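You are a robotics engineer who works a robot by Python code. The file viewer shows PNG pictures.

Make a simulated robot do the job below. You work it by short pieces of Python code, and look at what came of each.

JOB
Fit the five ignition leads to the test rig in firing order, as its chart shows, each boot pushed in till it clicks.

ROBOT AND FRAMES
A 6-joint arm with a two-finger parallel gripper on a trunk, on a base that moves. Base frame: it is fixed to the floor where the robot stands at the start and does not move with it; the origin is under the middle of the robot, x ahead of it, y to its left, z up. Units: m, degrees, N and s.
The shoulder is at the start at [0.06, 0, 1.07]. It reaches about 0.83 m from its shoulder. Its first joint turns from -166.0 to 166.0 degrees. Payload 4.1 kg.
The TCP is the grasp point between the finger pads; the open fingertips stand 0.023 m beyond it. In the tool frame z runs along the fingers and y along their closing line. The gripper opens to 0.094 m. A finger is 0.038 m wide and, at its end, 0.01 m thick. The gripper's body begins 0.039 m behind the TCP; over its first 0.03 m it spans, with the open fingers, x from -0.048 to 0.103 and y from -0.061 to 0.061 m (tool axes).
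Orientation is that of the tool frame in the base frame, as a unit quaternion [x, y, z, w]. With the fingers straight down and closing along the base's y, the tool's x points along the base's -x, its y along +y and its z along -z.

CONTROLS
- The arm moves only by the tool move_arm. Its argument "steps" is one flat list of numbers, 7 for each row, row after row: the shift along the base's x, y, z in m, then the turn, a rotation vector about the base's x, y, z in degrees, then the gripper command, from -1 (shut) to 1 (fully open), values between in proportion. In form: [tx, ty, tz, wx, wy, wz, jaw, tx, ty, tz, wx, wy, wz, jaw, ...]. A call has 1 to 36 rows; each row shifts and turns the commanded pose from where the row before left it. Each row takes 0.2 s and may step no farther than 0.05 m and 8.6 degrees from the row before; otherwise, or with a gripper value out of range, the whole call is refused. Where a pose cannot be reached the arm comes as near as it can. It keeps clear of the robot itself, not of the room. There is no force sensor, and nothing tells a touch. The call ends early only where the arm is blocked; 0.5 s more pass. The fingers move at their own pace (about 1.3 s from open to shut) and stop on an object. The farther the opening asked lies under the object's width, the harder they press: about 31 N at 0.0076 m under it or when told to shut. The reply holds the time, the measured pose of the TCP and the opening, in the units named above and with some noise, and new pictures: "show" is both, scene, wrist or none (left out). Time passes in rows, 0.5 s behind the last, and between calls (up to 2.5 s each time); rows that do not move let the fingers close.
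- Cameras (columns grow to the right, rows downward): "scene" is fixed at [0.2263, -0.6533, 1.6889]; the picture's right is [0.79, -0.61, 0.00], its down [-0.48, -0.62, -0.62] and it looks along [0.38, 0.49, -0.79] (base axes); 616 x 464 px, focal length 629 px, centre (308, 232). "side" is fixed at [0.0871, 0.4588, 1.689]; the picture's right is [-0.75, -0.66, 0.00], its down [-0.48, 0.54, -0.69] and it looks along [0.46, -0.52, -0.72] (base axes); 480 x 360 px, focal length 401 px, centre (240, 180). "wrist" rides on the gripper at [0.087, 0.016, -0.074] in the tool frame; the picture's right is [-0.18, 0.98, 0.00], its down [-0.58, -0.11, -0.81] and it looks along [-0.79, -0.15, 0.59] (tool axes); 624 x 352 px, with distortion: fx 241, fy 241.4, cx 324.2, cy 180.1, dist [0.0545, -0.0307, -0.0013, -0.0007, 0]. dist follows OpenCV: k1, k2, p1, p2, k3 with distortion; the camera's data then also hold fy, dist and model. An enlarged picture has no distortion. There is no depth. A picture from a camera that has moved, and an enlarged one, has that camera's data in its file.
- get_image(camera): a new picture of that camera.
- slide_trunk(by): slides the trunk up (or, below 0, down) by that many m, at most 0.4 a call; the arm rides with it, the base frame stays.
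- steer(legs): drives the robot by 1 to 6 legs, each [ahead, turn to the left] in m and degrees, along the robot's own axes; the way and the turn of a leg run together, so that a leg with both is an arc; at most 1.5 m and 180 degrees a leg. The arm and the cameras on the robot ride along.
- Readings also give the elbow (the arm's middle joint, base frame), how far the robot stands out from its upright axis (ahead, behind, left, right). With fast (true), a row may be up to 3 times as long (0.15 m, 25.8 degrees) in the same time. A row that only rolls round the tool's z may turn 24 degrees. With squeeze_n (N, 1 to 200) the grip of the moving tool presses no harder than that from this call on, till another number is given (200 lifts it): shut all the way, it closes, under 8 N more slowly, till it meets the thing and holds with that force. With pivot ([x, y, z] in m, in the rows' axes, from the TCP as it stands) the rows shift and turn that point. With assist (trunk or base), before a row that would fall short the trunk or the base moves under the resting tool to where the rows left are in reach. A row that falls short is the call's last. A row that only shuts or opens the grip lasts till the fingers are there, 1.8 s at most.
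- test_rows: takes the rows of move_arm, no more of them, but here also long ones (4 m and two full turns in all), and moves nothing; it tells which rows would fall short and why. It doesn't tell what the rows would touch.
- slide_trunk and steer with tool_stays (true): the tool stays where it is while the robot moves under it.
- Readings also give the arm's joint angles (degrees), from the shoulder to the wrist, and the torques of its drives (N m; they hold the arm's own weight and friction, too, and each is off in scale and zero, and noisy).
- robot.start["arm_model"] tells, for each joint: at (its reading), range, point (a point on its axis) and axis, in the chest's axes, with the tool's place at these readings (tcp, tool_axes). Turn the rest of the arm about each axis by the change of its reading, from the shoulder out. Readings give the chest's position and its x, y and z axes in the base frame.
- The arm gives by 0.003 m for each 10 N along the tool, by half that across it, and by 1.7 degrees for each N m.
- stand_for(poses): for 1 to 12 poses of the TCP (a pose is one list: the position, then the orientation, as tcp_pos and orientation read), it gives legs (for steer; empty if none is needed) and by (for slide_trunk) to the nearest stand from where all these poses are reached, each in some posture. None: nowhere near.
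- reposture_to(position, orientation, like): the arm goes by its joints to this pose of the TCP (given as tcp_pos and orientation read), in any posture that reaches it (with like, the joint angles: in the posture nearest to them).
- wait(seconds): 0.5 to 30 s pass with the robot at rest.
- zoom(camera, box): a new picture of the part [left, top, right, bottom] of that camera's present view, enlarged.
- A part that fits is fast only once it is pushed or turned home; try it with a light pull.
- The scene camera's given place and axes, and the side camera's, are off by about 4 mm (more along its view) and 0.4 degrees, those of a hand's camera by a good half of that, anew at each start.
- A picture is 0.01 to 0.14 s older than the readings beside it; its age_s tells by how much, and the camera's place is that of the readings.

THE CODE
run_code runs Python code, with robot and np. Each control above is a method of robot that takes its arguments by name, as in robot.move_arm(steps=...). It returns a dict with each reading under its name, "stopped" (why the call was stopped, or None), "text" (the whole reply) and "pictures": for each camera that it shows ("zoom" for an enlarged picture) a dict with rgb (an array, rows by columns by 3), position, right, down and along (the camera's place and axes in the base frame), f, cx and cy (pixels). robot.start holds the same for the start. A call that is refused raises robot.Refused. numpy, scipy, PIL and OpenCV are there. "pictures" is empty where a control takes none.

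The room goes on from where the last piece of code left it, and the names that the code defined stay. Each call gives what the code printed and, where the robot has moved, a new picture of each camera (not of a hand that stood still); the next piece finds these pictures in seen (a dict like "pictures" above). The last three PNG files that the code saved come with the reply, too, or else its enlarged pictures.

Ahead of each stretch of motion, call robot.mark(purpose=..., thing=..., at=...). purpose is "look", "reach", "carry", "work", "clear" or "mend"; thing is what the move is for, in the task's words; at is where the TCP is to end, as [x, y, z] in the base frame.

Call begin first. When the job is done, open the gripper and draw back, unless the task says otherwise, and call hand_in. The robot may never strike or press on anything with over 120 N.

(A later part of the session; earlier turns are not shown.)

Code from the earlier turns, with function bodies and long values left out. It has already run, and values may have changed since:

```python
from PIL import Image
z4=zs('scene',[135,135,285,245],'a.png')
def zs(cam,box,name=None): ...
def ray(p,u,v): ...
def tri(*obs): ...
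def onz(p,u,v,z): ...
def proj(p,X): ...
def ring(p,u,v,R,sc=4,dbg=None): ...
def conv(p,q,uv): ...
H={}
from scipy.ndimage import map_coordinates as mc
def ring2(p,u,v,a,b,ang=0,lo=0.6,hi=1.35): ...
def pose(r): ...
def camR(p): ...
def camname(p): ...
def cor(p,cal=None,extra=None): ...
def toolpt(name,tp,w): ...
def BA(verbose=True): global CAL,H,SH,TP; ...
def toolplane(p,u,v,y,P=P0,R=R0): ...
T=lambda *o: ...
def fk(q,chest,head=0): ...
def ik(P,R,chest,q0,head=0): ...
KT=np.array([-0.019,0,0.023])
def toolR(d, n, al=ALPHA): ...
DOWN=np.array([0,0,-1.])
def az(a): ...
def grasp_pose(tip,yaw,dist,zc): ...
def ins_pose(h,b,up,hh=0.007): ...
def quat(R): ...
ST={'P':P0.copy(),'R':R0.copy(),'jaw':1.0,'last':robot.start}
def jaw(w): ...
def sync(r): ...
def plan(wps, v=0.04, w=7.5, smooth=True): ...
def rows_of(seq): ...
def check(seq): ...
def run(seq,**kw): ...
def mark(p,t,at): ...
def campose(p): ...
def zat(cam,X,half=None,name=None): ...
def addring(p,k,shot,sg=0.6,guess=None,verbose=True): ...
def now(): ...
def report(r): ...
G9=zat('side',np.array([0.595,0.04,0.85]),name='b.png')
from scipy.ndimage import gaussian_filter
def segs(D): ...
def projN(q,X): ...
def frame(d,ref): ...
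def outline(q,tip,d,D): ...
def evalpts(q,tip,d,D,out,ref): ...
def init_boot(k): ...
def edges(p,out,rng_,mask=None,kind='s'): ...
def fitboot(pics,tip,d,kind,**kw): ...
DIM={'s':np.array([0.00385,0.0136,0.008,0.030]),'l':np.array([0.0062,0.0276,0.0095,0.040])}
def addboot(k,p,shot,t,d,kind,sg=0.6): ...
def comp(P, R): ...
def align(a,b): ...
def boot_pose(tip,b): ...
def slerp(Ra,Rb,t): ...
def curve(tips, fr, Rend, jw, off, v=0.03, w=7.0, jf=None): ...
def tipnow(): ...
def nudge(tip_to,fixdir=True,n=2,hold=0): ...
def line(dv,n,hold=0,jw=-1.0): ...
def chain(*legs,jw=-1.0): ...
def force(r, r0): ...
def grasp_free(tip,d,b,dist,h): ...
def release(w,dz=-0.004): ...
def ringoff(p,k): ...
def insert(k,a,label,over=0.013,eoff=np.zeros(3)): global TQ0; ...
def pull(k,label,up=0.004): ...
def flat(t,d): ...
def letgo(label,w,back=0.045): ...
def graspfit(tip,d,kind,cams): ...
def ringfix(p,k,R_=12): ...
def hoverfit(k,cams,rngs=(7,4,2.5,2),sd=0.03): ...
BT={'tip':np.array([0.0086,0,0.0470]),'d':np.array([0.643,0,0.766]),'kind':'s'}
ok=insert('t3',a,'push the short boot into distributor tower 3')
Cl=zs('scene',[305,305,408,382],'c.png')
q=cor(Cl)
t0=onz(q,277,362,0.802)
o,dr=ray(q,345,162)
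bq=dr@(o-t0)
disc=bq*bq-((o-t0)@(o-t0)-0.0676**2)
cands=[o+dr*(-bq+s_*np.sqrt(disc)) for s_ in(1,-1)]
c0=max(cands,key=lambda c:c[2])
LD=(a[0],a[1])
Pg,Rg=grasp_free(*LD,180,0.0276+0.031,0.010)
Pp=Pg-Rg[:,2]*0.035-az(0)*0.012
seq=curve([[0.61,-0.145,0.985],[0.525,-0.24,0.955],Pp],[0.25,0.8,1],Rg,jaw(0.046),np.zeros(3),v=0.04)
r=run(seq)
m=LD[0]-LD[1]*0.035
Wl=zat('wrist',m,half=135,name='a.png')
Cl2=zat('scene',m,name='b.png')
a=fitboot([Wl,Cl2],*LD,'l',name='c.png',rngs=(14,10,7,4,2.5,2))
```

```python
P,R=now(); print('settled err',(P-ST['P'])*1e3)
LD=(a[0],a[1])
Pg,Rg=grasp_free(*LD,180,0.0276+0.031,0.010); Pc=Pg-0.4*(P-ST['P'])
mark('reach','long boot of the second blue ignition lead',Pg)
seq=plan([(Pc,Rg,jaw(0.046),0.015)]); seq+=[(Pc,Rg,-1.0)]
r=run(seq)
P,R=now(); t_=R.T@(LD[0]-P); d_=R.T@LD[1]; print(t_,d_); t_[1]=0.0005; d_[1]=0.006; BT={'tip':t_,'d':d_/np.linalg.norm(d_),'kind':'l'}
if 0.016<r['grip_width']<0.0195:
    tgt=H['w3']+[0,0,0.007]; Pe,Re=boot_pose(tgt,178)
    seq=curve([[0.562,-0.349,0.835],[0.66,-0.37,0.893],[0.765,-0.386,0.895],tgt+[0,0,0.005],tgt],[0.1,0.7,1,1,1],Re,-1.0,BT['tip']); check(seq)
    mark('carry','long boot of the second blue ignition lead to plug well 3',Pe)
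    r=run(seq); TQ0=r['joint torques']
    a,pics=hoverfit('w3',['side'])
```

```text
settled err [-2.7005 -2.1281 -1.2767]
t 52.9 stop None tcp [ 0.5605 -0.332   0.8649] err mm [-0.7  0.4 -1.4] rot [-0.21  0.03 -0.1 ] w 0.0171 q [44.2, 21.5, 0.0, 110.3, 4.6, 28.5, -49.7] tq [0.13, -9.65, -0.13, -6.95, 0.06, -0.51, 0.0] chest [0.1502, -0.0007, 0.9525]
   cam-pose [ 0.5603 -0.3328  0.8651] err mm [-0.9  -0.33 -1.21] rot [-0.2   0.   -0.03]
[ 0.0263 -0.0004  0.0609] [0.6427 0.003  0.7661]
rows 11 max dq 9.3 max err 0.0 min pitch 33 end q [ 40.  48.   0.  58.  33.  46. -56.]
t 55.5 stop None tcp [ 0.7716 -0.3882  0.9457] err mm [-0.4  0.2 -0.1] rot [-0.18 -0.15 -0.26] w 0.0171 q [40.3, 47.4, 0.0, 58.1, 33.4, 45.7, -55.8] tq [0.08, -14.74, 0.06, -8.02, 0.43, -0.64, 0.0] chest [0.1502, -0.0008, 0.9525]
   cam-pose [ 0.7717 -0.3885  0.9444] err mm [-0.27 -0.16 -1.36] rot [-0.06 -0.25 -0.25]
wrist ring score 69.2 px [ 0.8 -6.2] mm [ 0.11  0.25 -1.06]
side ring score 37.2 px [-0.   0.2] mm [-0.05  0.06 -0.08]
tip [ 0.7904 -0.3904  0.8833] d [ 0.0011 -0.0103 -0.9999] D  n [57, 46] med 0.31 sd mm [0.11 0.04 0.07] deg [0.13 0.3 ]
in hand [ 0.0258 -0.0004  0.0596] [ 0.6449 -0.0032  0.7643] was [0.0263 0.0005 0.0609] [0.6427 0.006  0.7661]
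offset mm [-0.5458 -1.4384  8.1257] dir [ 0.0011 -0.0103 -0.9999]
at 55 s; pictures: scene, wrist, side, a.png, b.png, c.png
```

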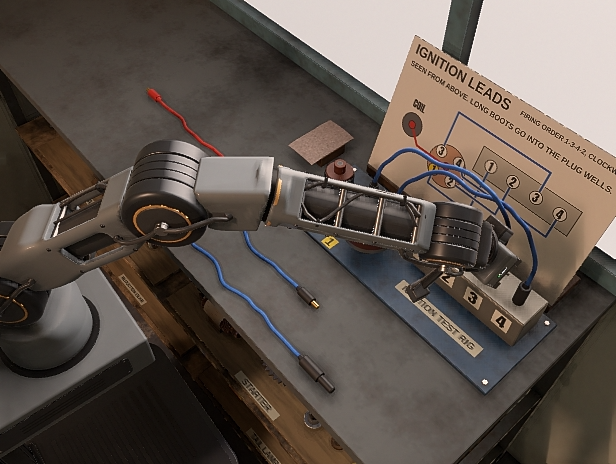

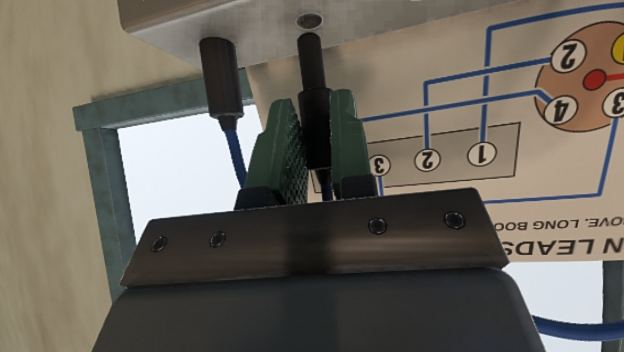

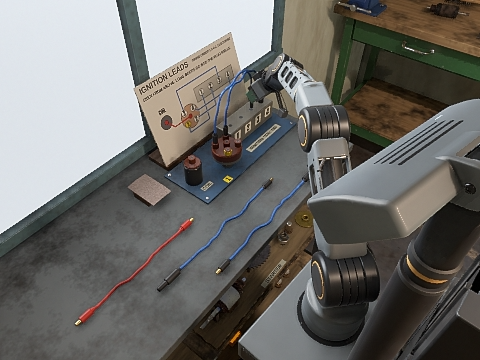

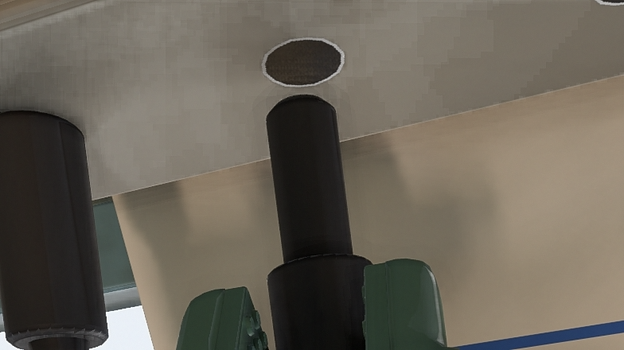

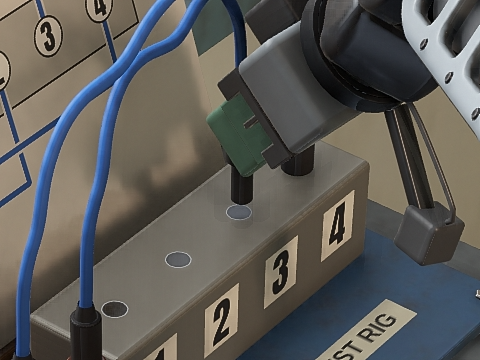

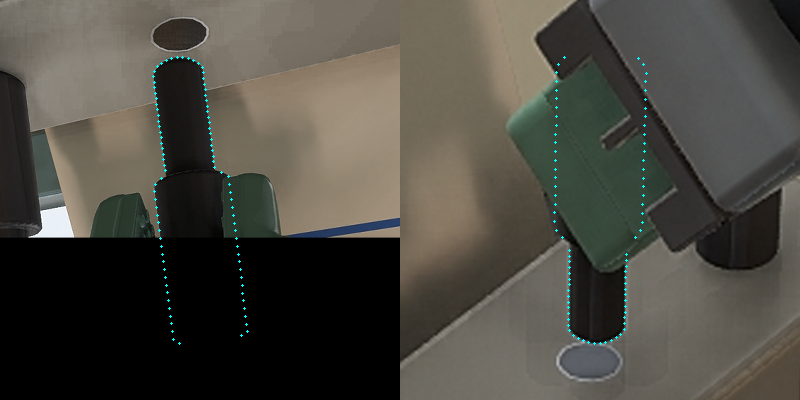

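```python
ok=insert('w3',a,'push the long boot into plug well 3'); print(ok)
if ok: pull('w3','light pull on the boot in plug well 3')
```

```text
t 56.3 stop None tcp [ 0.7721 -0.3868  0.9356] err mm [-0.5  0.2  4. ] rot [-0.36 -0.61 -0.45] w 0.0171 q [40.3, 47.7, 0.0, 59.7, 34.6, 43.9, -57.5] tq [0.56, -11.5, -0.26, -5.65, 0.0, -0.11, 0.0] chest [0.1498, -0.0004, 0.9527]
   cam-pose [ 0.7711 -0.386   0.9356] err mm [-1.42  1.    3.94] rot [-0.28 -0.6  -0.26]
entered [-0.7736  0.9206 -0.5803] [-1.5875  0.2602 -4.515 ]
NOT ENTERED
False
at 56 s; pictures: scene, wrist, side
```

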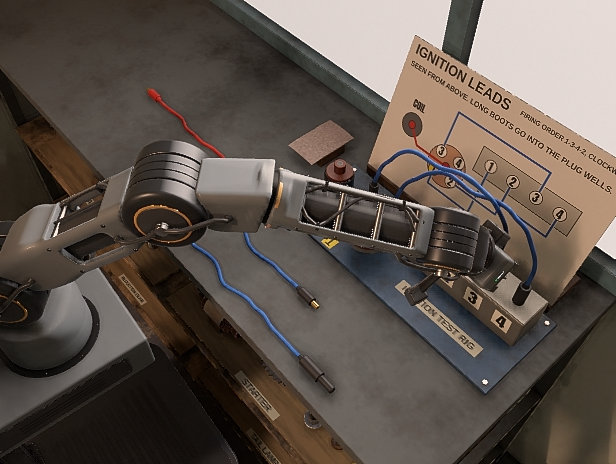

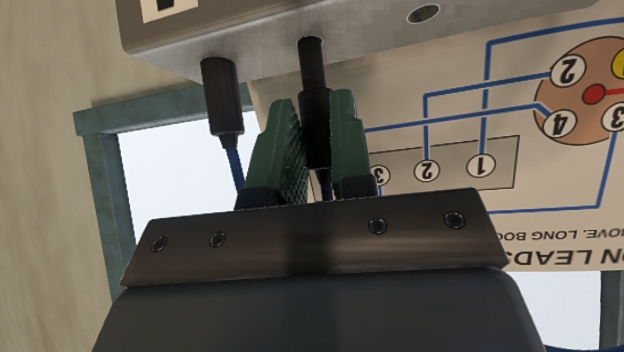

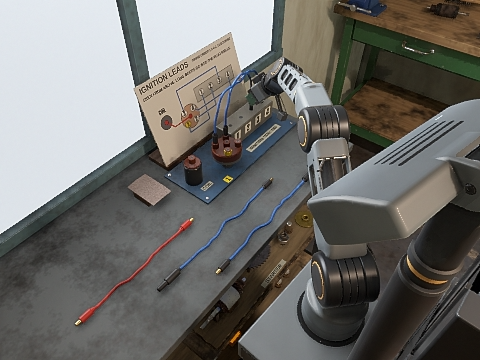

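```python
a,pics=hoverfit('w3',['side'],rngs=(4,2.5,2))
Wz=zat('wrist',H['w3'],half=52,name='a.png')
```

```text
wrist ring score 31.7 px [8.4 0.8] mm [0.26 1.44 0.31]
side ring score 15.5 px [0.2 0.2] mm [-0.14 -0.01 -0.08]
tip [ 0.7905 -0.3893  0.8745] d [ 0.0037 -0.0116 -0.9999] D  n [52, 43] med 0.18 sd mm [0.15 0.05 0.09] deg [0.18 0.48]
in hand [ 0.0246 -0.0005  0.059 ] [ 0.6477 -0.0009  0.7619] was [ 0.0252 -0.0007  0.0587] [ 0.6449 -0.0032  0.7643]
offset mm [-0.442  -0.3249 -0.6972] dir [ 0.0037 -0.0116 -0.9999]
at 56 s; pictures: b.png, c.png, a.png
```

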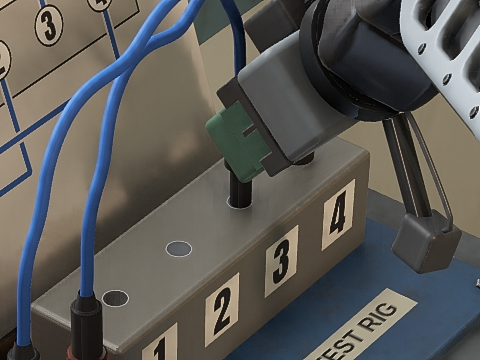

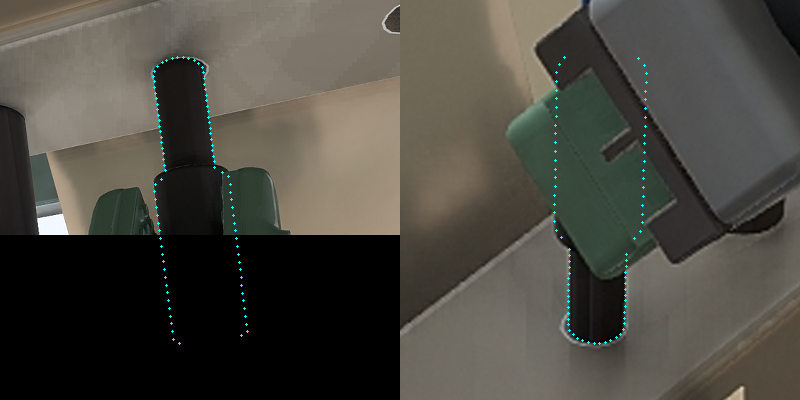

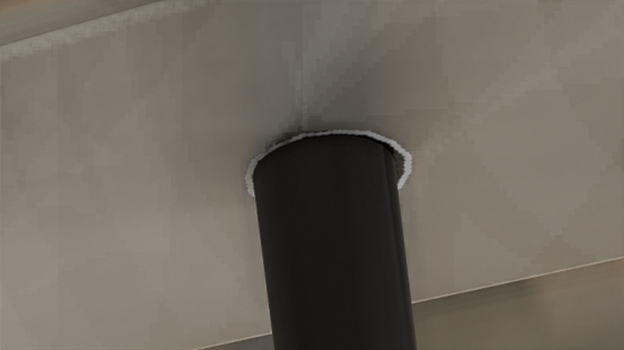

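```python
P,R=now(); BT['tip']=R.T@(a[0]-P)
r=run(chain(([0.0010,0.0005,0.0],1),([0,0,-0.003],1)))
t,d=tipnow(); print((t-H['w3'])*1e3,force(r,TQ0))
Wz=zat('wrist',H['w3'],half=60,name='a.png')
```

```text
t 57.0 stop None tcp [ 0.7724 -0.3872  0.9288] err mm [-1.2 -0.7  0.2] rot [-0.36 -0.25 -0.45] w 0.0171 q [40.1, 48.1, 0.0, 59.9, 34.5, 43.5, -57.5] tq [-0.8, -14.17, -0.05, -7.5, 0.46, -0.31, 0.0] chest [0.1501, -0.0008, 0.9525]
   cam-pose [ 0.7721 -0.3869  0.9278] err mm [-1.44 -0.41 -0.81] rot [-0.19 -0.19 -0.31]
[ 0.0916 -1.1534 -8.5933] [ 0.1205  1.4013 -0.7212]
at 57 s; pictures: scene, wrist, side, a.png
```

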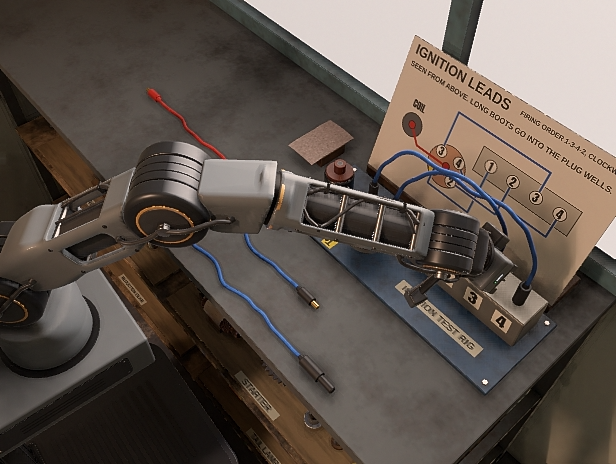

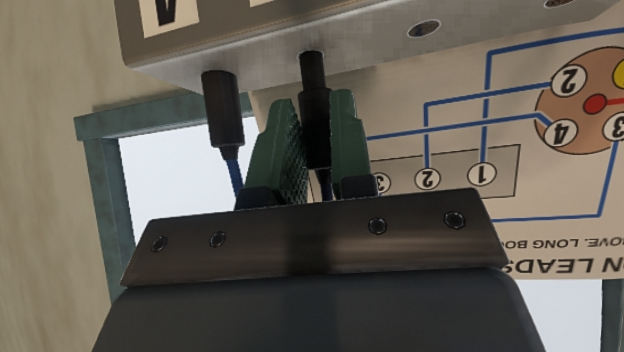

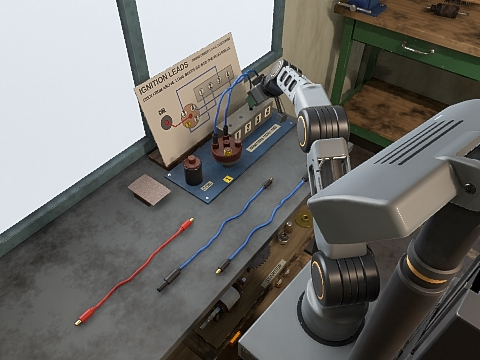

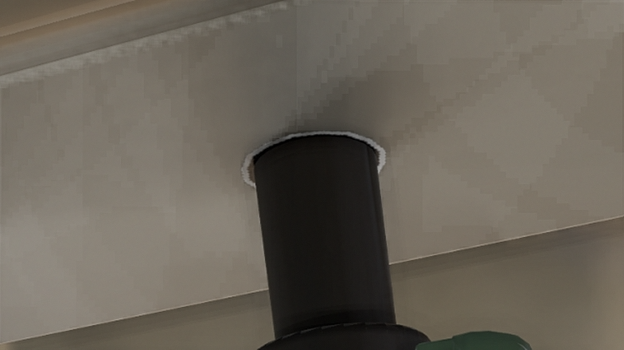

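```python
def press(k,over=0.013):
    L=DIM[BT['kind']][1]+0.0002; cz=(ST['P']+ST['R']@BT['tip']-H[k])[2]; dz=-L-over-cz
    r=run(chain(([0,0,dz],int(np.ceil(-dz/0.005)))))
    t,d=tipnow(); print('pressed',(t-H[k])*1e3,force(r,TQ0)); zat('wrist',H[k]+[0,0,0.002],half=52,name='a.png')
    return (t-H[k])[2]<-L+0.0018
ok=press('w3'); print(ok)
if ok: pull('w3','light pull on the boot in plug well 3')
```

```text
t 58.6 stop None tcp [ 0.771  -0.3866  0.9093] err mm [-2.6 -0.1 13.6] rot [-0.41 -1.23 -0.34] w 0.0171 q [40.3, 49.1, 0.0, 62.0, 37.6, 40.4, -61.1] tq [-0.48, -3.57, 0.01, 0.89, -0.81, 1.29, -0.04] chest [0.1473, 0.0016, 0.9519]
   cam-pose [ 0.7731 -0.3872  0.9099] err mm [-0.49 -0.71 14.21] rot [-0.37 -1.21 -0.42]
pressed [  2.1206  -1.6862 -26.1657] [ -4.96     4.1857 -15.3047]
True
t 59.6 stop None tcp [ 0.7714 -0.3879  0.91  ] err mm [-2.2 -1.4 -2.7] rot [-0.24  0.   -0.41] w 0.0171 q [40.1, 49.1, 0.0, 61.2, 35.7, 41.7, -59.3] tq [-1.46, -16.36, -0.17, -9.35, 0.79, -0.24, 0.01] chest [0.1486, -0.0009, 0.9513]
   cam-pose [ 0.7734 -0.3864  0.91  ] err mm [-0.12  0.01 -2.72] rot [-0.09 -0.07 -0.25]
pulled [  1.2955  -0.6076 -26.4938] [1.2346 1.844  2.5541]
at 60 s; pictures: scene, wrist, side, a.png, b.png
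```

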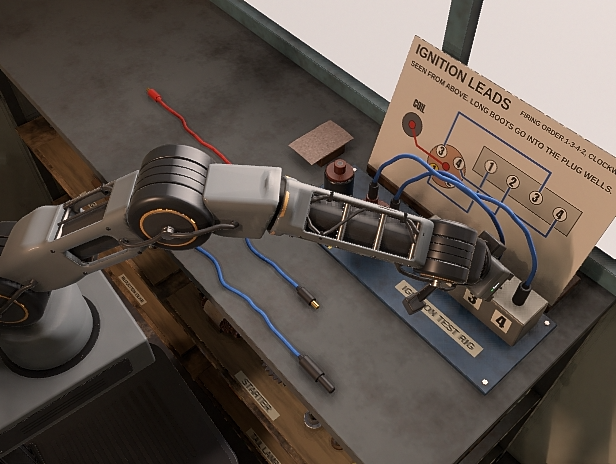

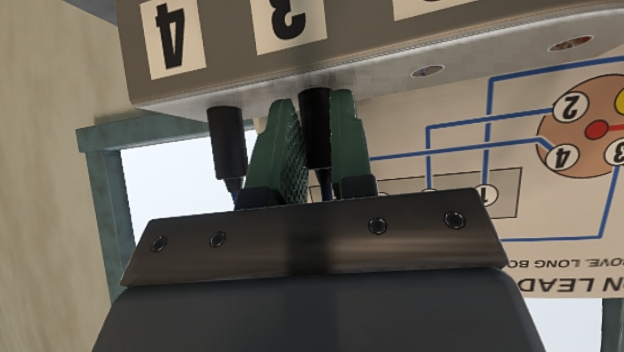

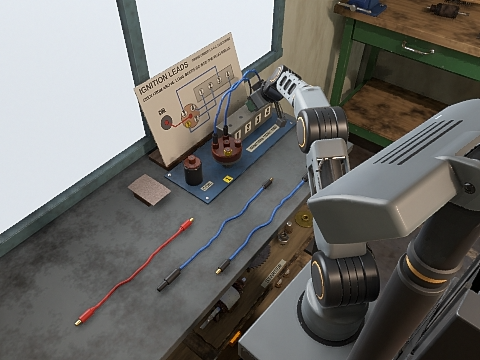

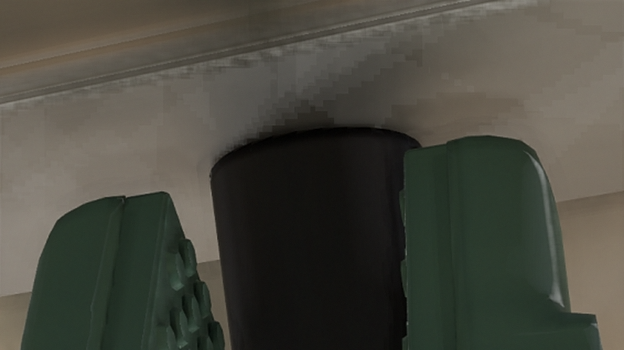

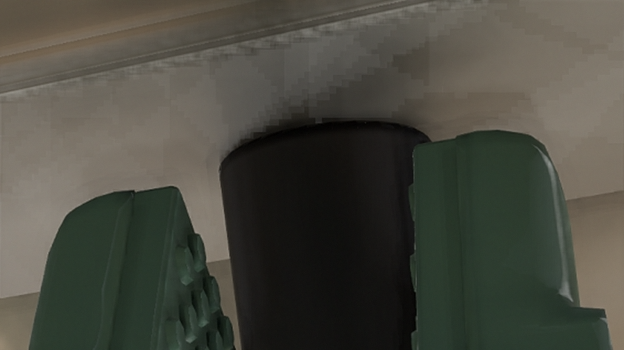

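```python
Wz=zs('wrist',[190,40,460,192],'a.png'); Sz=zat('side',H['w3']+[0,0,0.01],name='b.png')
sh,_=ringfix(Wz,'w2',12); p0=dict(Wz); p0['position']=p0['position']-sh
for k in('w3','w4'):
    t0=H[k]+[0,0,-0.0276]
    a=fitboot([p0],t0,DOWN,'l',masks=[lambda o:o[0]==1],rngs=(6,4,2.5,2),sd=0.01,extra=lambda t,d,t0=t0:(t-d*0.0276-t0)[:2]/0.0003,name='c.png' if k=='w3' else None); print(k,(a[0]-H[k])*1e3)
```

```text
wrist ring score 55.6 px [5.4 4.4] mm [0.13 0.98 1.01]
tip [ 0.7911 -0.3883  0.8471] d [-0.      0.0037 -1.    ] D  n [15] med 0.31 sd mm [0.4  0.22 0.11] deg [0.3  0.56]
w3 [  0.1293   0.6767 -28.1194]
tip [ 0.7948 -0.4438  0.8467] d [-0.0064  0.0122 -0.9999] D  n [41] med 0.2 sd mm [0.53 0.34 0.13] deg [0.44 0.64]
w4 [  0.8277   0.1574 -28.4591]
at 60 s; pictures: a.png, b.png, c.png
```

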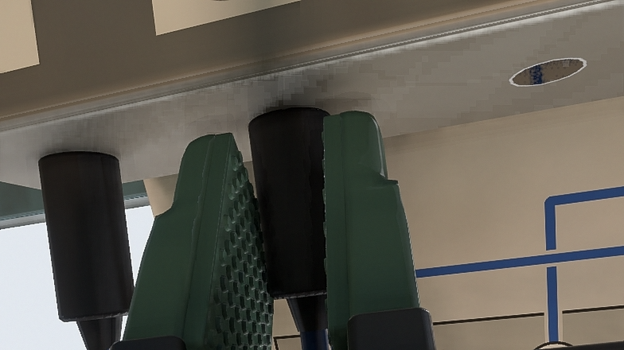

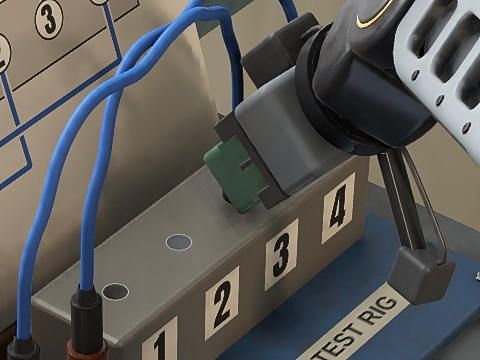

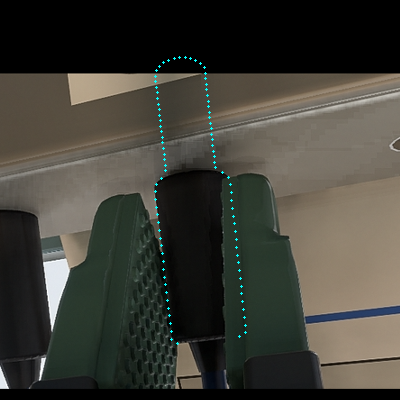

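```python
Sn=zat('side',H['bR_a']); Cn=zat('scene',H['bR_a'])
t,d=init_boot('R_a'); a=fitboot([z4,Sn,G9],t,d,'s',rngs=(4,2.5,2))
tipR,yawR=flat(a[0],a[1]); print(tipR,yawR)
r=letgo('long boot in plug well 3',0.033)
Pg,Rg=grasp_pose(tipR,yawR,0.0136+0.0235,0.8006)
seq=curve([[0.645,-0.30,0.965],[0.60,-0.06,0.945],Pg+[-0.004,0,0.04],Pg+[0,0,0.008],Pg+[0,0,0.002],Pg],[0.1,0.6,1,1,1,1],Rg,jaw(0.036),np.zeros(3),v=0.04); check(seq)
def lowest(seq):
    pts=np.array([[0.087,0.016,-0.074],[0,0,-0.18],[0,0.06,-0.05],[0,-0.06,-0.05],[-0.048,0,-0.04]])
    for p,R_,j in seq[::2]: print(np.round(p,3),np.round((p+pts@R_.T),2).tolist())
lowest(seq)
```

```text
tip [0.6428 0.03   0.8074] d [ 0.0656 -0.9978 -0.012 ] D  n [79, 82, 81] med 0.23 sd mm [0.08 0.05 0.13] deg [0.5  0.38]
[0.6428 0.03   0.808 ] -86.24007020168668
t 61.3 stop None tcp [ 0.7434 -0.3851  0.9422] err mm [-1.3  0.1 -1. ] rot [-0.25  0.22 -0.05] w 0.0328 q [42.0, 42.5, 0.0, 67.3, 36.4, 43.4, -61.4] tq [-0.25, -13.89, -0.14, -8.16, 0.35, -0.41, -0.01] chest [0.1486, -0.0007, 0.9515]
   cam-pose [ 0.7444 -0.3854  0.9419] err mm [-0.27 -0.12 -1.24] rot [-0.22  0.07  0.2 ]
rows 24 max dq 11.5 max err 0.0 min pitch 36 end q [-26.  38.   0. 100. -48.  73. -39.]
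[ 0.711 -0.363  0.951] [[0.6, -0.35, 0.95], [0.6, -0.36, 1.09], [0.68, -0.3, 0.99], [0.68, -0.42, 0.99], [0.72, -0.36, 1.01]]
[ 0.655 -0.316  0.964] [[0.54, -0.31, 0.97], [0.55, -0.31, 1.11], [0.62, -0.25, 1.0], [0.63, -0.37, 1.01], [0.67, -0.31, 1.02]]
[ 0.634 -0.268  0.965] [[0.52, -0.27, 0.98], [0.54, -0.26, 1.12], [0.6, -0.21, 1.0], [0.62, -0.32, 1.02], [0.65, -0.25, 1.02]]
[ 0.62  -0.217  0.962] [[0.51, -0.23, 1.0], [0.55, -0.2, 1.12], [0.58, -0.16, 0.99], [0.62, -0.27, 1.02], [0.64, -0.19, 1.01]]
[ 0.61  -0.165  0.958] [[0.51, -0.18, 1.01], [0.55, -0.13, 1.13], [0.57, -0.11, 0.99], [0.62, -0.2, 1.02], [0.64, -0.13, 1.0]]
[ 0.603 -0.115  0.953] [[0.51, -0.14, 1.02], [0.56, -0.06, 1.12], [0.55, -0.06, 0.98], [0.63, -0.14, 1.02], [0.63, -0.07, 0.99]]
[ 0.6   -0.07   0.947] [[0.52, -0.1, 1.03], [0.57, -0.0, 1.11], [0.55, -0.02, 0.97], [0.64, -0.08, 1.01], [0.62, -0.02, 0.97]]
[ 0.602 -0.028  0.938] [[0.54, -0.05, 1.03], [0.59, 0.06, 1.09], [0.55, 0.02, 0.96], [0.65, -0.03, 1.0], [0.62, 0.03, 0.95]]
[0.611 0.017 0.925] [[0.57, -0.0, 1.03], [0.6, 0.13, 1.07], [0.55, 0.06, 0.95], [0.67, 0.04, 0.98], [0.62, 0.08, 0.93]]
[0.623 0.054 0.905] [[0.6, 0.05, 1.02], [0.62, 0.18, 1.03], [0.56, 0.09, 0.93], [0.68, 0.09, 0.94], [0.62, 0.12, 0.9]]
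[0.635 0.072 0.876] [[0.62, 0.07, 0.99], [0.63, 0.21, 0.99], [0.57, 0.11, 0.91], [0.69, 0.11, 0.91], [0.63, 0.13, 0.86]]
[0.64  0.072 0.832] [[0.62, 0.07, 0.95], [0.63, 0.21, 0.95], [0.58, 0.11, 0.86], [0.7, 0.11, 0.86], [0.64, 0.13, 0.82]]
at 61 s; pictures: scene, wrist, side, 287_zoom.png, 289_zoom.png
```

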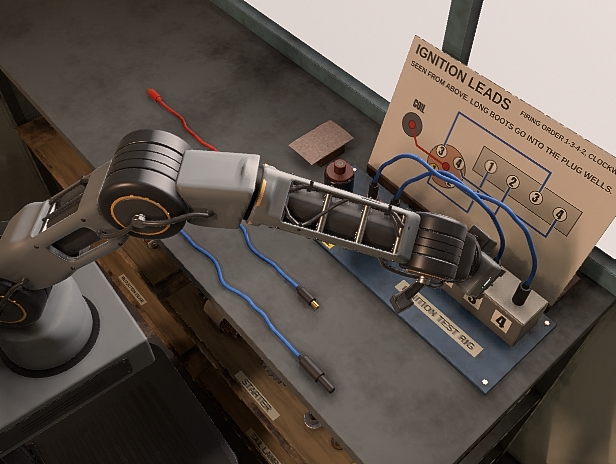

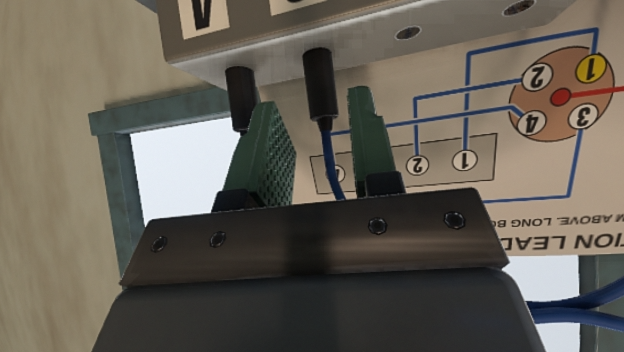

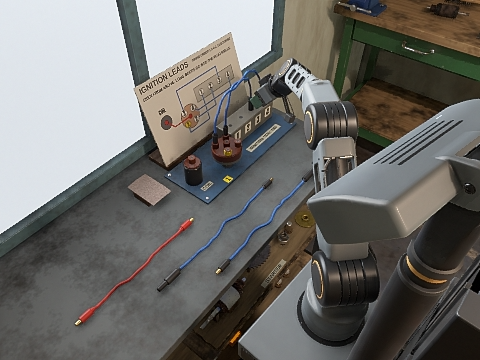

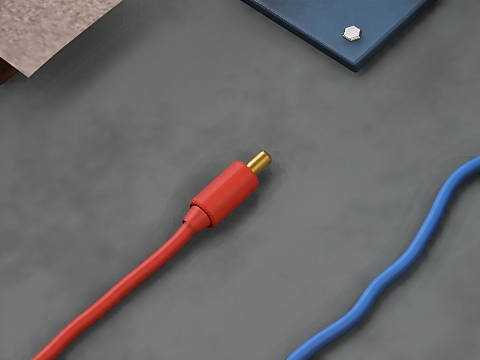

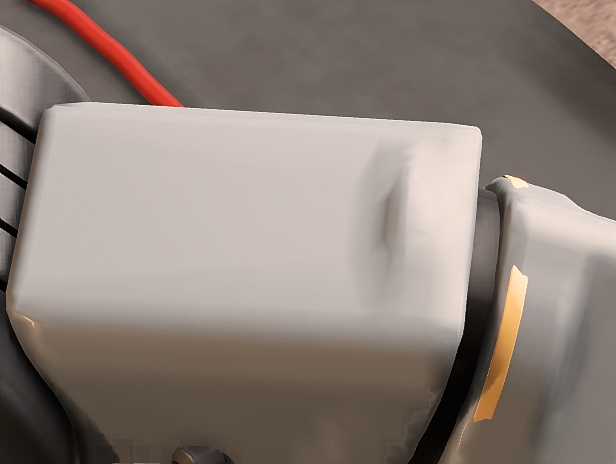

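```python
mark('reach','near boot of the red coil lead',Pg)
r=run(seq)
m=tipR-az(yawR)*0.02
Wq=zat('wrist',m,half=85,name='a.png'); Cq=zat('scene',m,name='b.png')
aw=fitboot([Wq],tipR,az(yawR),'s',rngs=(12,7,4,2),sd=0.005,extra=lambda t,d:np.array([(t[2]-0.808)/0.0001]),name='c.png')
P,R=now(); print(R.T@(aw[0]-P),R.T@aw[1],'K',P+R@KT)
```

```text
t 66.4 stop None tcp [0.6388 0.0731 0.8301] err mm [-1.2  0.7  0.2] rot [ 0.03 -0.07  0.12] w 0.036 q [-26.4, 38.2, 0.0, 100.9, -47.8, 72.9, -39.1] tq [-0.75, -11.71, -0.11, -5.39, -0.34, 0.78, 0.03] chest [0.1483, -0.0004, 0.9516]
   cam-pose [0.6401 0.0717 0.8309] err mm [ 0.02 -0.73  1.01] rot [ 0.01 -0.02 -0.05]
tip [0.6418 0.0299 0.8075] d [ 0.0562 -0.9984 -0.0044] D  n [89] med 0.34 sd mm [0.07 0.08 0.26] deg [0.2  0.31]
[0.0089 0.0009 0.0471] [0.6396 0.0086 0.7687] K [0.6404 0.0663 0.8016]
at 66 s; pictures: scene, wrist, side, a.png, b.png, c.png
```

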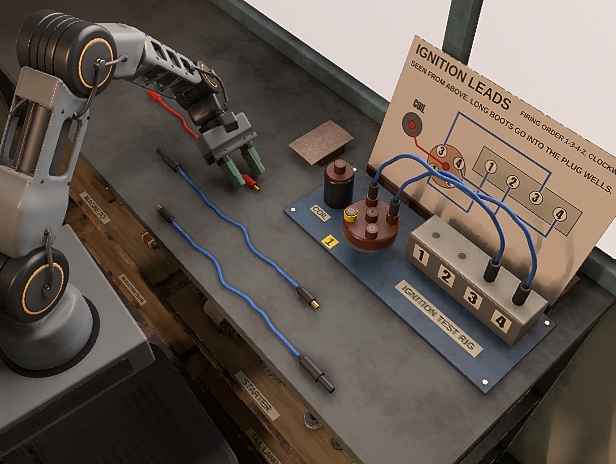

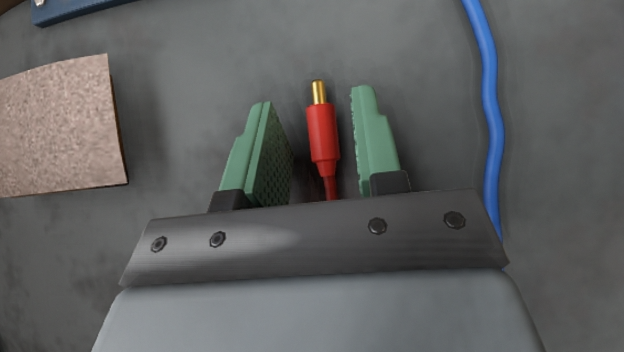

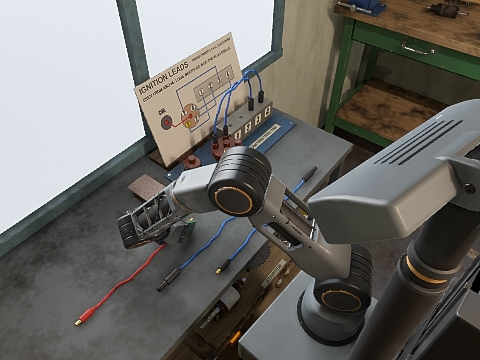

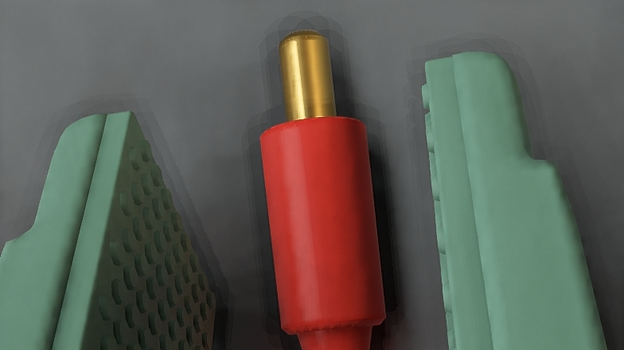

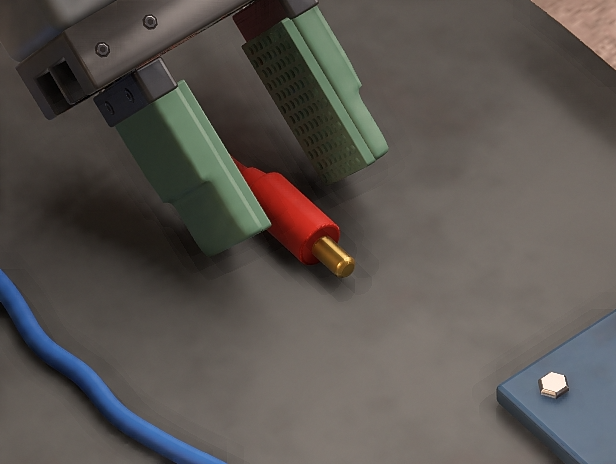

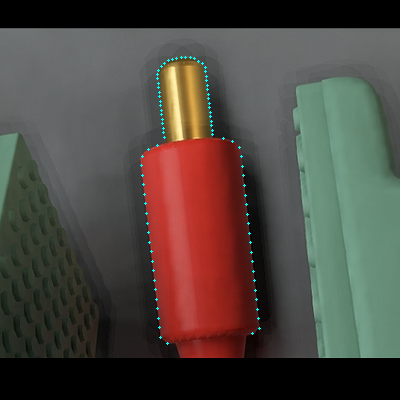

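```python
BT={'tip':np.array([0.0089,0,0.0471]),'d':np.array([0.641,0,0.7675]),'kind':'s'}
r=run([(ST['P'],ST['R'],-1.0)])
if 0.012<r['grip_width']<0.0165:
    tgt=H['tc']+[0,0,0.006]; Pe,Re=boot_pose(tgt,228)
    seq=curve([[0.642,0.025,0.845],[0.65,-0.07,0.92],[0.685,-0.185,0.93],tgt+[-0.004,-0.004,0.012],tgt+[0,0,0.003],tgt],[0.03,0.5,0.97,1,1,1],Re,-1.0,BT['tip']); check(seq)
    mark('carry','near boot of the red coil lead to the distributor centre tower',Pe)
    r=run(seq); TQ0=r['joint torques']
    a,pics=hoverfit('tc',['side'])
```

```text
t 67.4 stop None tcp [0.6387 0.0733 0.8299] err mm [-1.3  0.9 -0. ] rot [ 0.03 -0.07  0.12] w 0.0136 q [-26.5, 38.2, 0.0, 100.9, -47.8, 72.8, -39.1] tq [0.01, -11.26, -0.15, -5.8, -0.39, 0.84, 0.01] chest [0.1483, -0.0004, 0.9516]
   cam-pose [0.6399 0.0719 0.8308] err mm [-0.17 -0.5   0.91] rot [ 0.02 -0.02 -0.04]
rows 18 max dq 9.2 max err 0.0 min pitch 56 end q [  35.   31.    0.   85.   44.   66. -102.]
t 71.5 stop None tcp [ 0.7042 -0.2107  0.9473] err mm [ 0.3 -0.9 -0.8] rot [-0.35 -0.05 -0.31] w 0.0135 q [35.0, 31.1, 0.0, 85.2, 44.0, 65.6, -102.6] tq [0.13, -12.33, -0.24, -7.33, 0.6, 0.12, -0.02] chest [0.1483, -0.0005, 0.9516]
   cam-pose [ 0.7029 -0.2101  0.9477] err mm [-0.99 -0.29 -0.38] rot [-0.35 -0.07 -0.06]
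wrist ring score 90.0 px [ 6.8 -1. ] mm [-0.54  0.66 -0.02]
side ring score 77.1 px [-0.   0.2] mm [-0.05  0.05 -0.07]
tip [ 0.7195 -0.1945  0.9043] d [-0.0023 -0.0059 -1.    ] D  n [54, 50] med 0.54 sd mm [0.1  0.09 0.05] deg [0.24 0.25]
in hand [ 0.0095 -0.0002  0.0474] [ 0.6481 -0.002   0.7615] was [0.0089 0.     0.0471] [0.641  0.     0.7675]
offset mm [-0.0131 -2.0392  4.0322] dir [-0.0023 -0.0059 -1.    ]
at 74 s; pictures: scene, wrist, side, a.png, b.png, c.png
```

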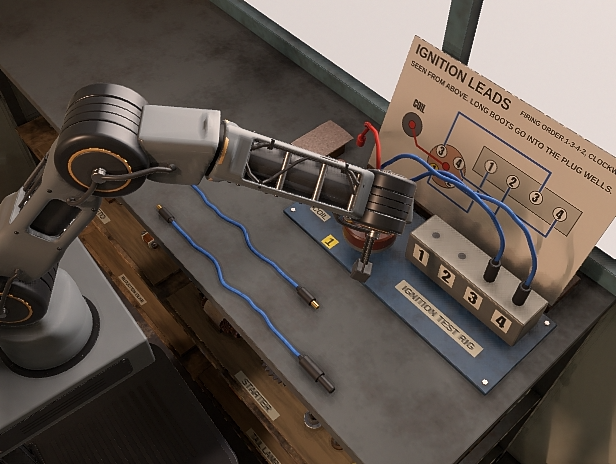

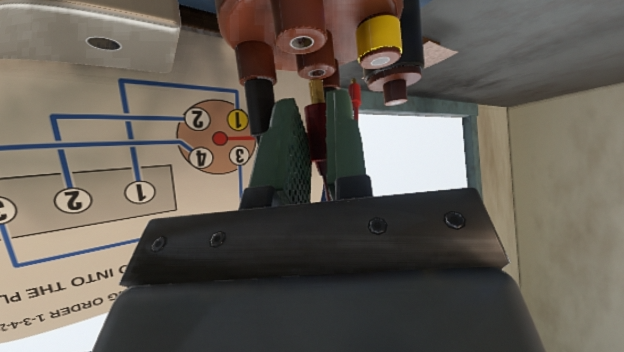

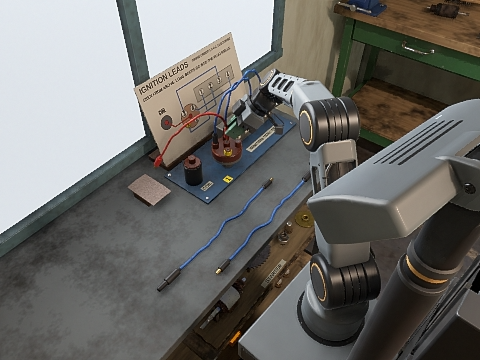

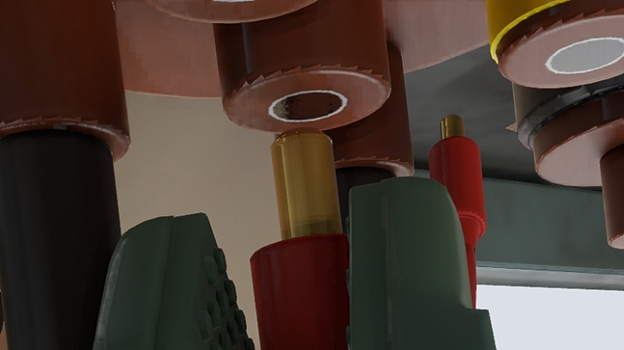

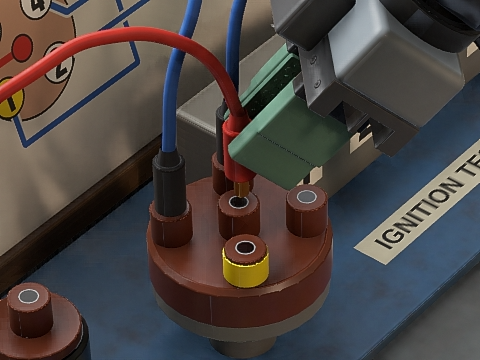

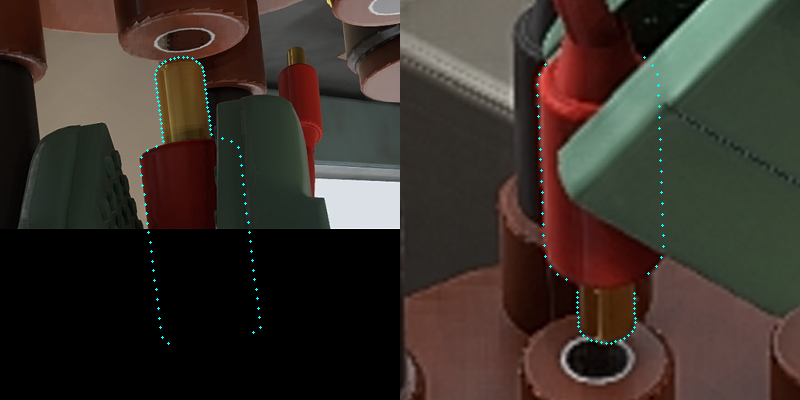

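```python
a,pics=hoverfit('tc',['side'])
Cr=zs('scene',[315,100,418,177],'a.png'); Sr=zs('side',[130,110,210,170],'b.png'); Wr=zs('wrist',[310,60,414,119])
print(Wr['f'],Wr['cx'],Wr['cy']); Image.fromarray(Wr['rgb']).save('c.png')
```

```text
wrist ring score 90.0 px [ 6.  -1.2] mm [-0.47  0.59 -0.06]
side ring score 78.6 px [-0. -0.] mm [0. 0. 0.]
tip [ 0.7193 -0.1947  0.9044] d [-0.0068 -0.0139 -0.9999] D  n [53, 50] med 0.64 sd mm [0.12 0.1  0.05] deg [0.27 0.29]
in hand [ 0.0097 -0.0002  0.0471] [ 0.6549 -0.0041  0.7557] was [0.0089 0.     0.0471] [0.641  0.     0.7675]
offset mm [-0.2271 -2.222   4.168 ] dir [-0.0068 -0.0139 -0.9999]
1458.4 85.5 715.4
at 74 s; pictures: a.png, b.png, c.png
```

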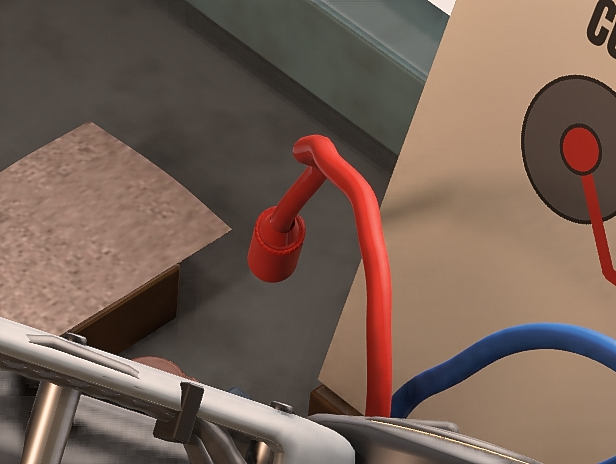

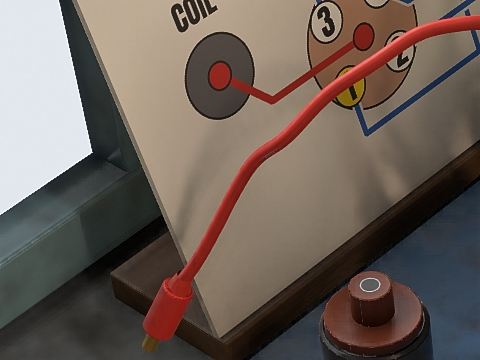

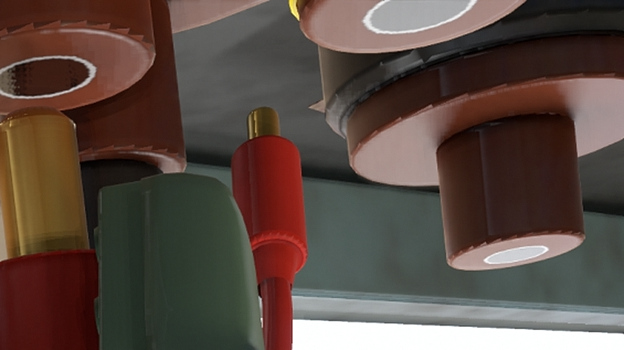

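```python
print(T((Sr,150,346),(Wr,263,114)),T((Cr,281,232),(Sr,178,290),(Wr,277,250)))
def enter(k,a,label):
    P,R=now(); BT['tip']=R.T@(a[0]-P); BT['d']=R.T@a[1]; L=DIM[BT['kind']][1]+0.0002
    mark('work',label,H[k]+[0,0,-L]-R@BT['tip'])
    s1=nudge(H[k]+[0,0,0.0025],fixdir=np.degrees(np.arccos(-a[1][2]))>1.5,n=1); Pn,Rn,_=s1[-1]
    r=run(s1+[(Pn+[0,0,-z],Rn,-1.0) for z in(0.001,0.005,0.009)])
    t,d=tipnow(); F=force(r,TQ0); print('entered',(t-H[k])*1e3,F)
    return (t-H[k])[2]<-0.0032
ok=enter('tc',a,'push the red boot into the distributor centre tower')
if ok: ok=press('tc'); print(ok)
if ok: pull('tc','light pull on the red boot in the centre tower',up=0.0045)
else: zat('wrist',H['tc'],half=52,name='b.png')
```

```text
(array([ 0.851 , -0.0141,  0.8358]), [0.0010052749831886488, 0.0010052749831883404]) (array([ 0.8393, -0.0291,  0.8718]), [0.001123027543212443, 0.0006192331005759368, 0.0016122063722928417])
t 75.0 stop None tcp [ 0.7027 -0.2076  0.9385] err mm [-1.4  0.   1.1] rot [ 0.1  -0.53 -0.23] w 0.0135 q [34.9, 31.5, 0.0, 86.3, 45.1, 64.4, -104.1] tq [-0.02, -9.71, -0.05, -5.67, 0.34, 0.06, -0.04] chest [0.1481, -0.0005, 0.9517]
   cam-pose [ 0.7038 -0.2088  0.9382] err mm [-0.32 -1.19  0.82] rot [ 0.06 -0.46 -0.06]
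entered [ 0.5376  0.0079 -4.0676] [ 0.2828  0.3478 -4.8901]
t 77.3 stop None tcp [ 0.7035 -0.2083  0.9294] err mm [-0.6 -0.7 13.7] rot [ 0.39 -1.19 -0.24] w 0.0135 q [35.1, 32.4, 0.0, 87.2, 46.7, 63.3, -106.3] tq [-0.35, -1.88, -0.47, 0.65, -1.68, -0.71, -0.11] chest [0.1484, 0.0012, 0.9524]
   cam-pose [ 0.703  -0.2102  0.9288] err mm [-1.14 -2.63 13.07] rot [ 0.51 -1.44 -0.21]
pressed [  0.4959  -1.2229 -13.18  ] [ -1.9357   1.6242 -20.0831]
True
t 80.1 stop None tcp [ 0.7039 -0.2068  0.9295] err mm [-0.2  0.8 -3.7] rot [-0.25 -0.01 -0.27] w 0.0135 q [34.8, 31.9, 0.0, 87.0, 45.2, 63.4, -104.6] tq [-1.26, -14.84, -0.12, -8.96, 1.21, 1.53, 0.0] chest [0.1497, -0.0014, 0.9507]
   cam-pose [ 0.7036 -0.208   0.9287] err mm [-0.5  -0.37 -4.54] rot [-0.35  0.01 -0.24]
pulled [  0.0586   0.3853 -13.943 ] [-0.7249  3.0443  5.6042]
at 80 s; pictures: scene, wrist, side, a.png, b.png
```

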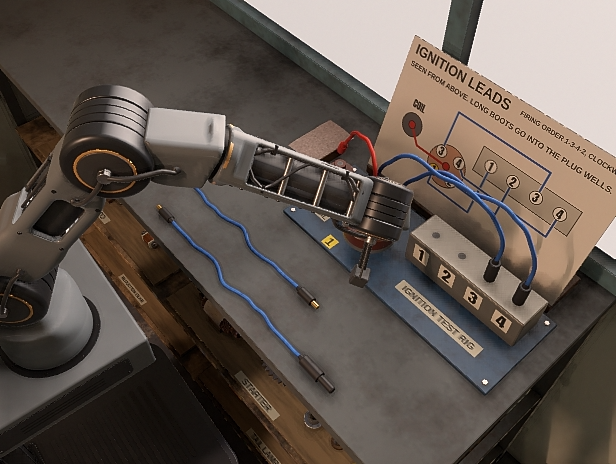

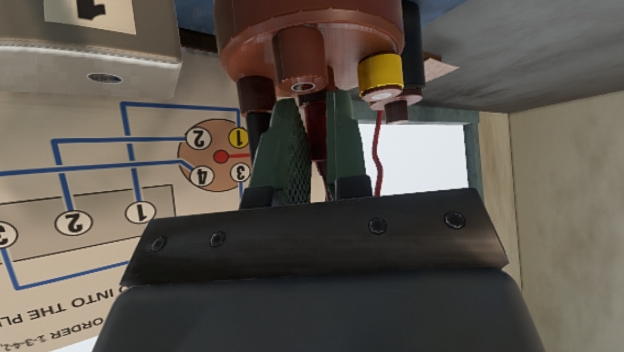

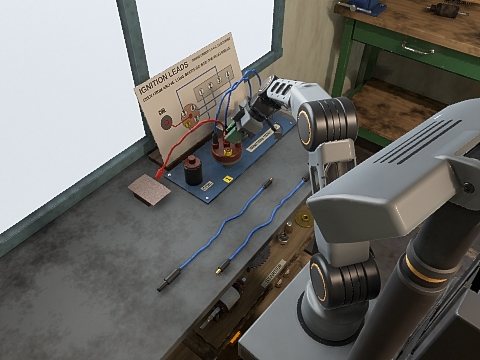

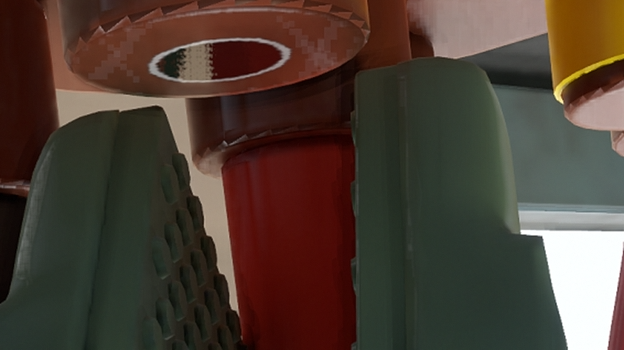

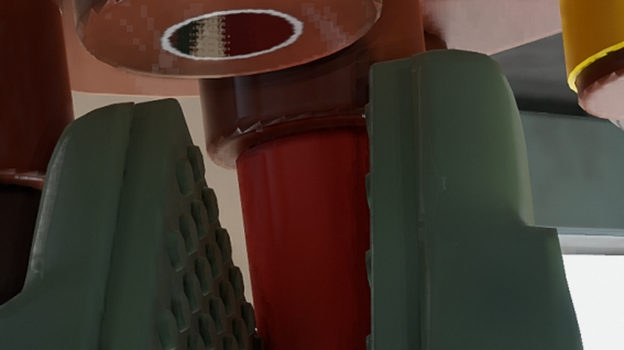

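```python
r=letgo('red boot in the distributor centre tower',0.025,back=0.05)
Cr=zs('scene',[295,100,398,177],'a.png'); Sr=zs('side',[120,140,200,200],'b.png')
```

```text
t 82.0 stop None tcp [ 0.683  -0.2309  0.9675] err mm [ 0.3  0.5 -0.1] rot [-0.03 -0.42 -0.39] w 0.0246 q [38.5, 29.0, 0.0, 85.0, 43.4, 69.3, -103.6] tq [-0.08, -11.0, -0.15, -7.38, 0.47, 0.36, 0.02] chest [0.1494, -0.001, 0.9511]
   cam-pose [ 0.6838 -0.2324  0.9659] err mm [ 1.17 -0.95 -1.74] rot [ 0.06 -0.3  -0.17]
at 82 s; pictures: scene, wrist, side, a.png, b.png
```

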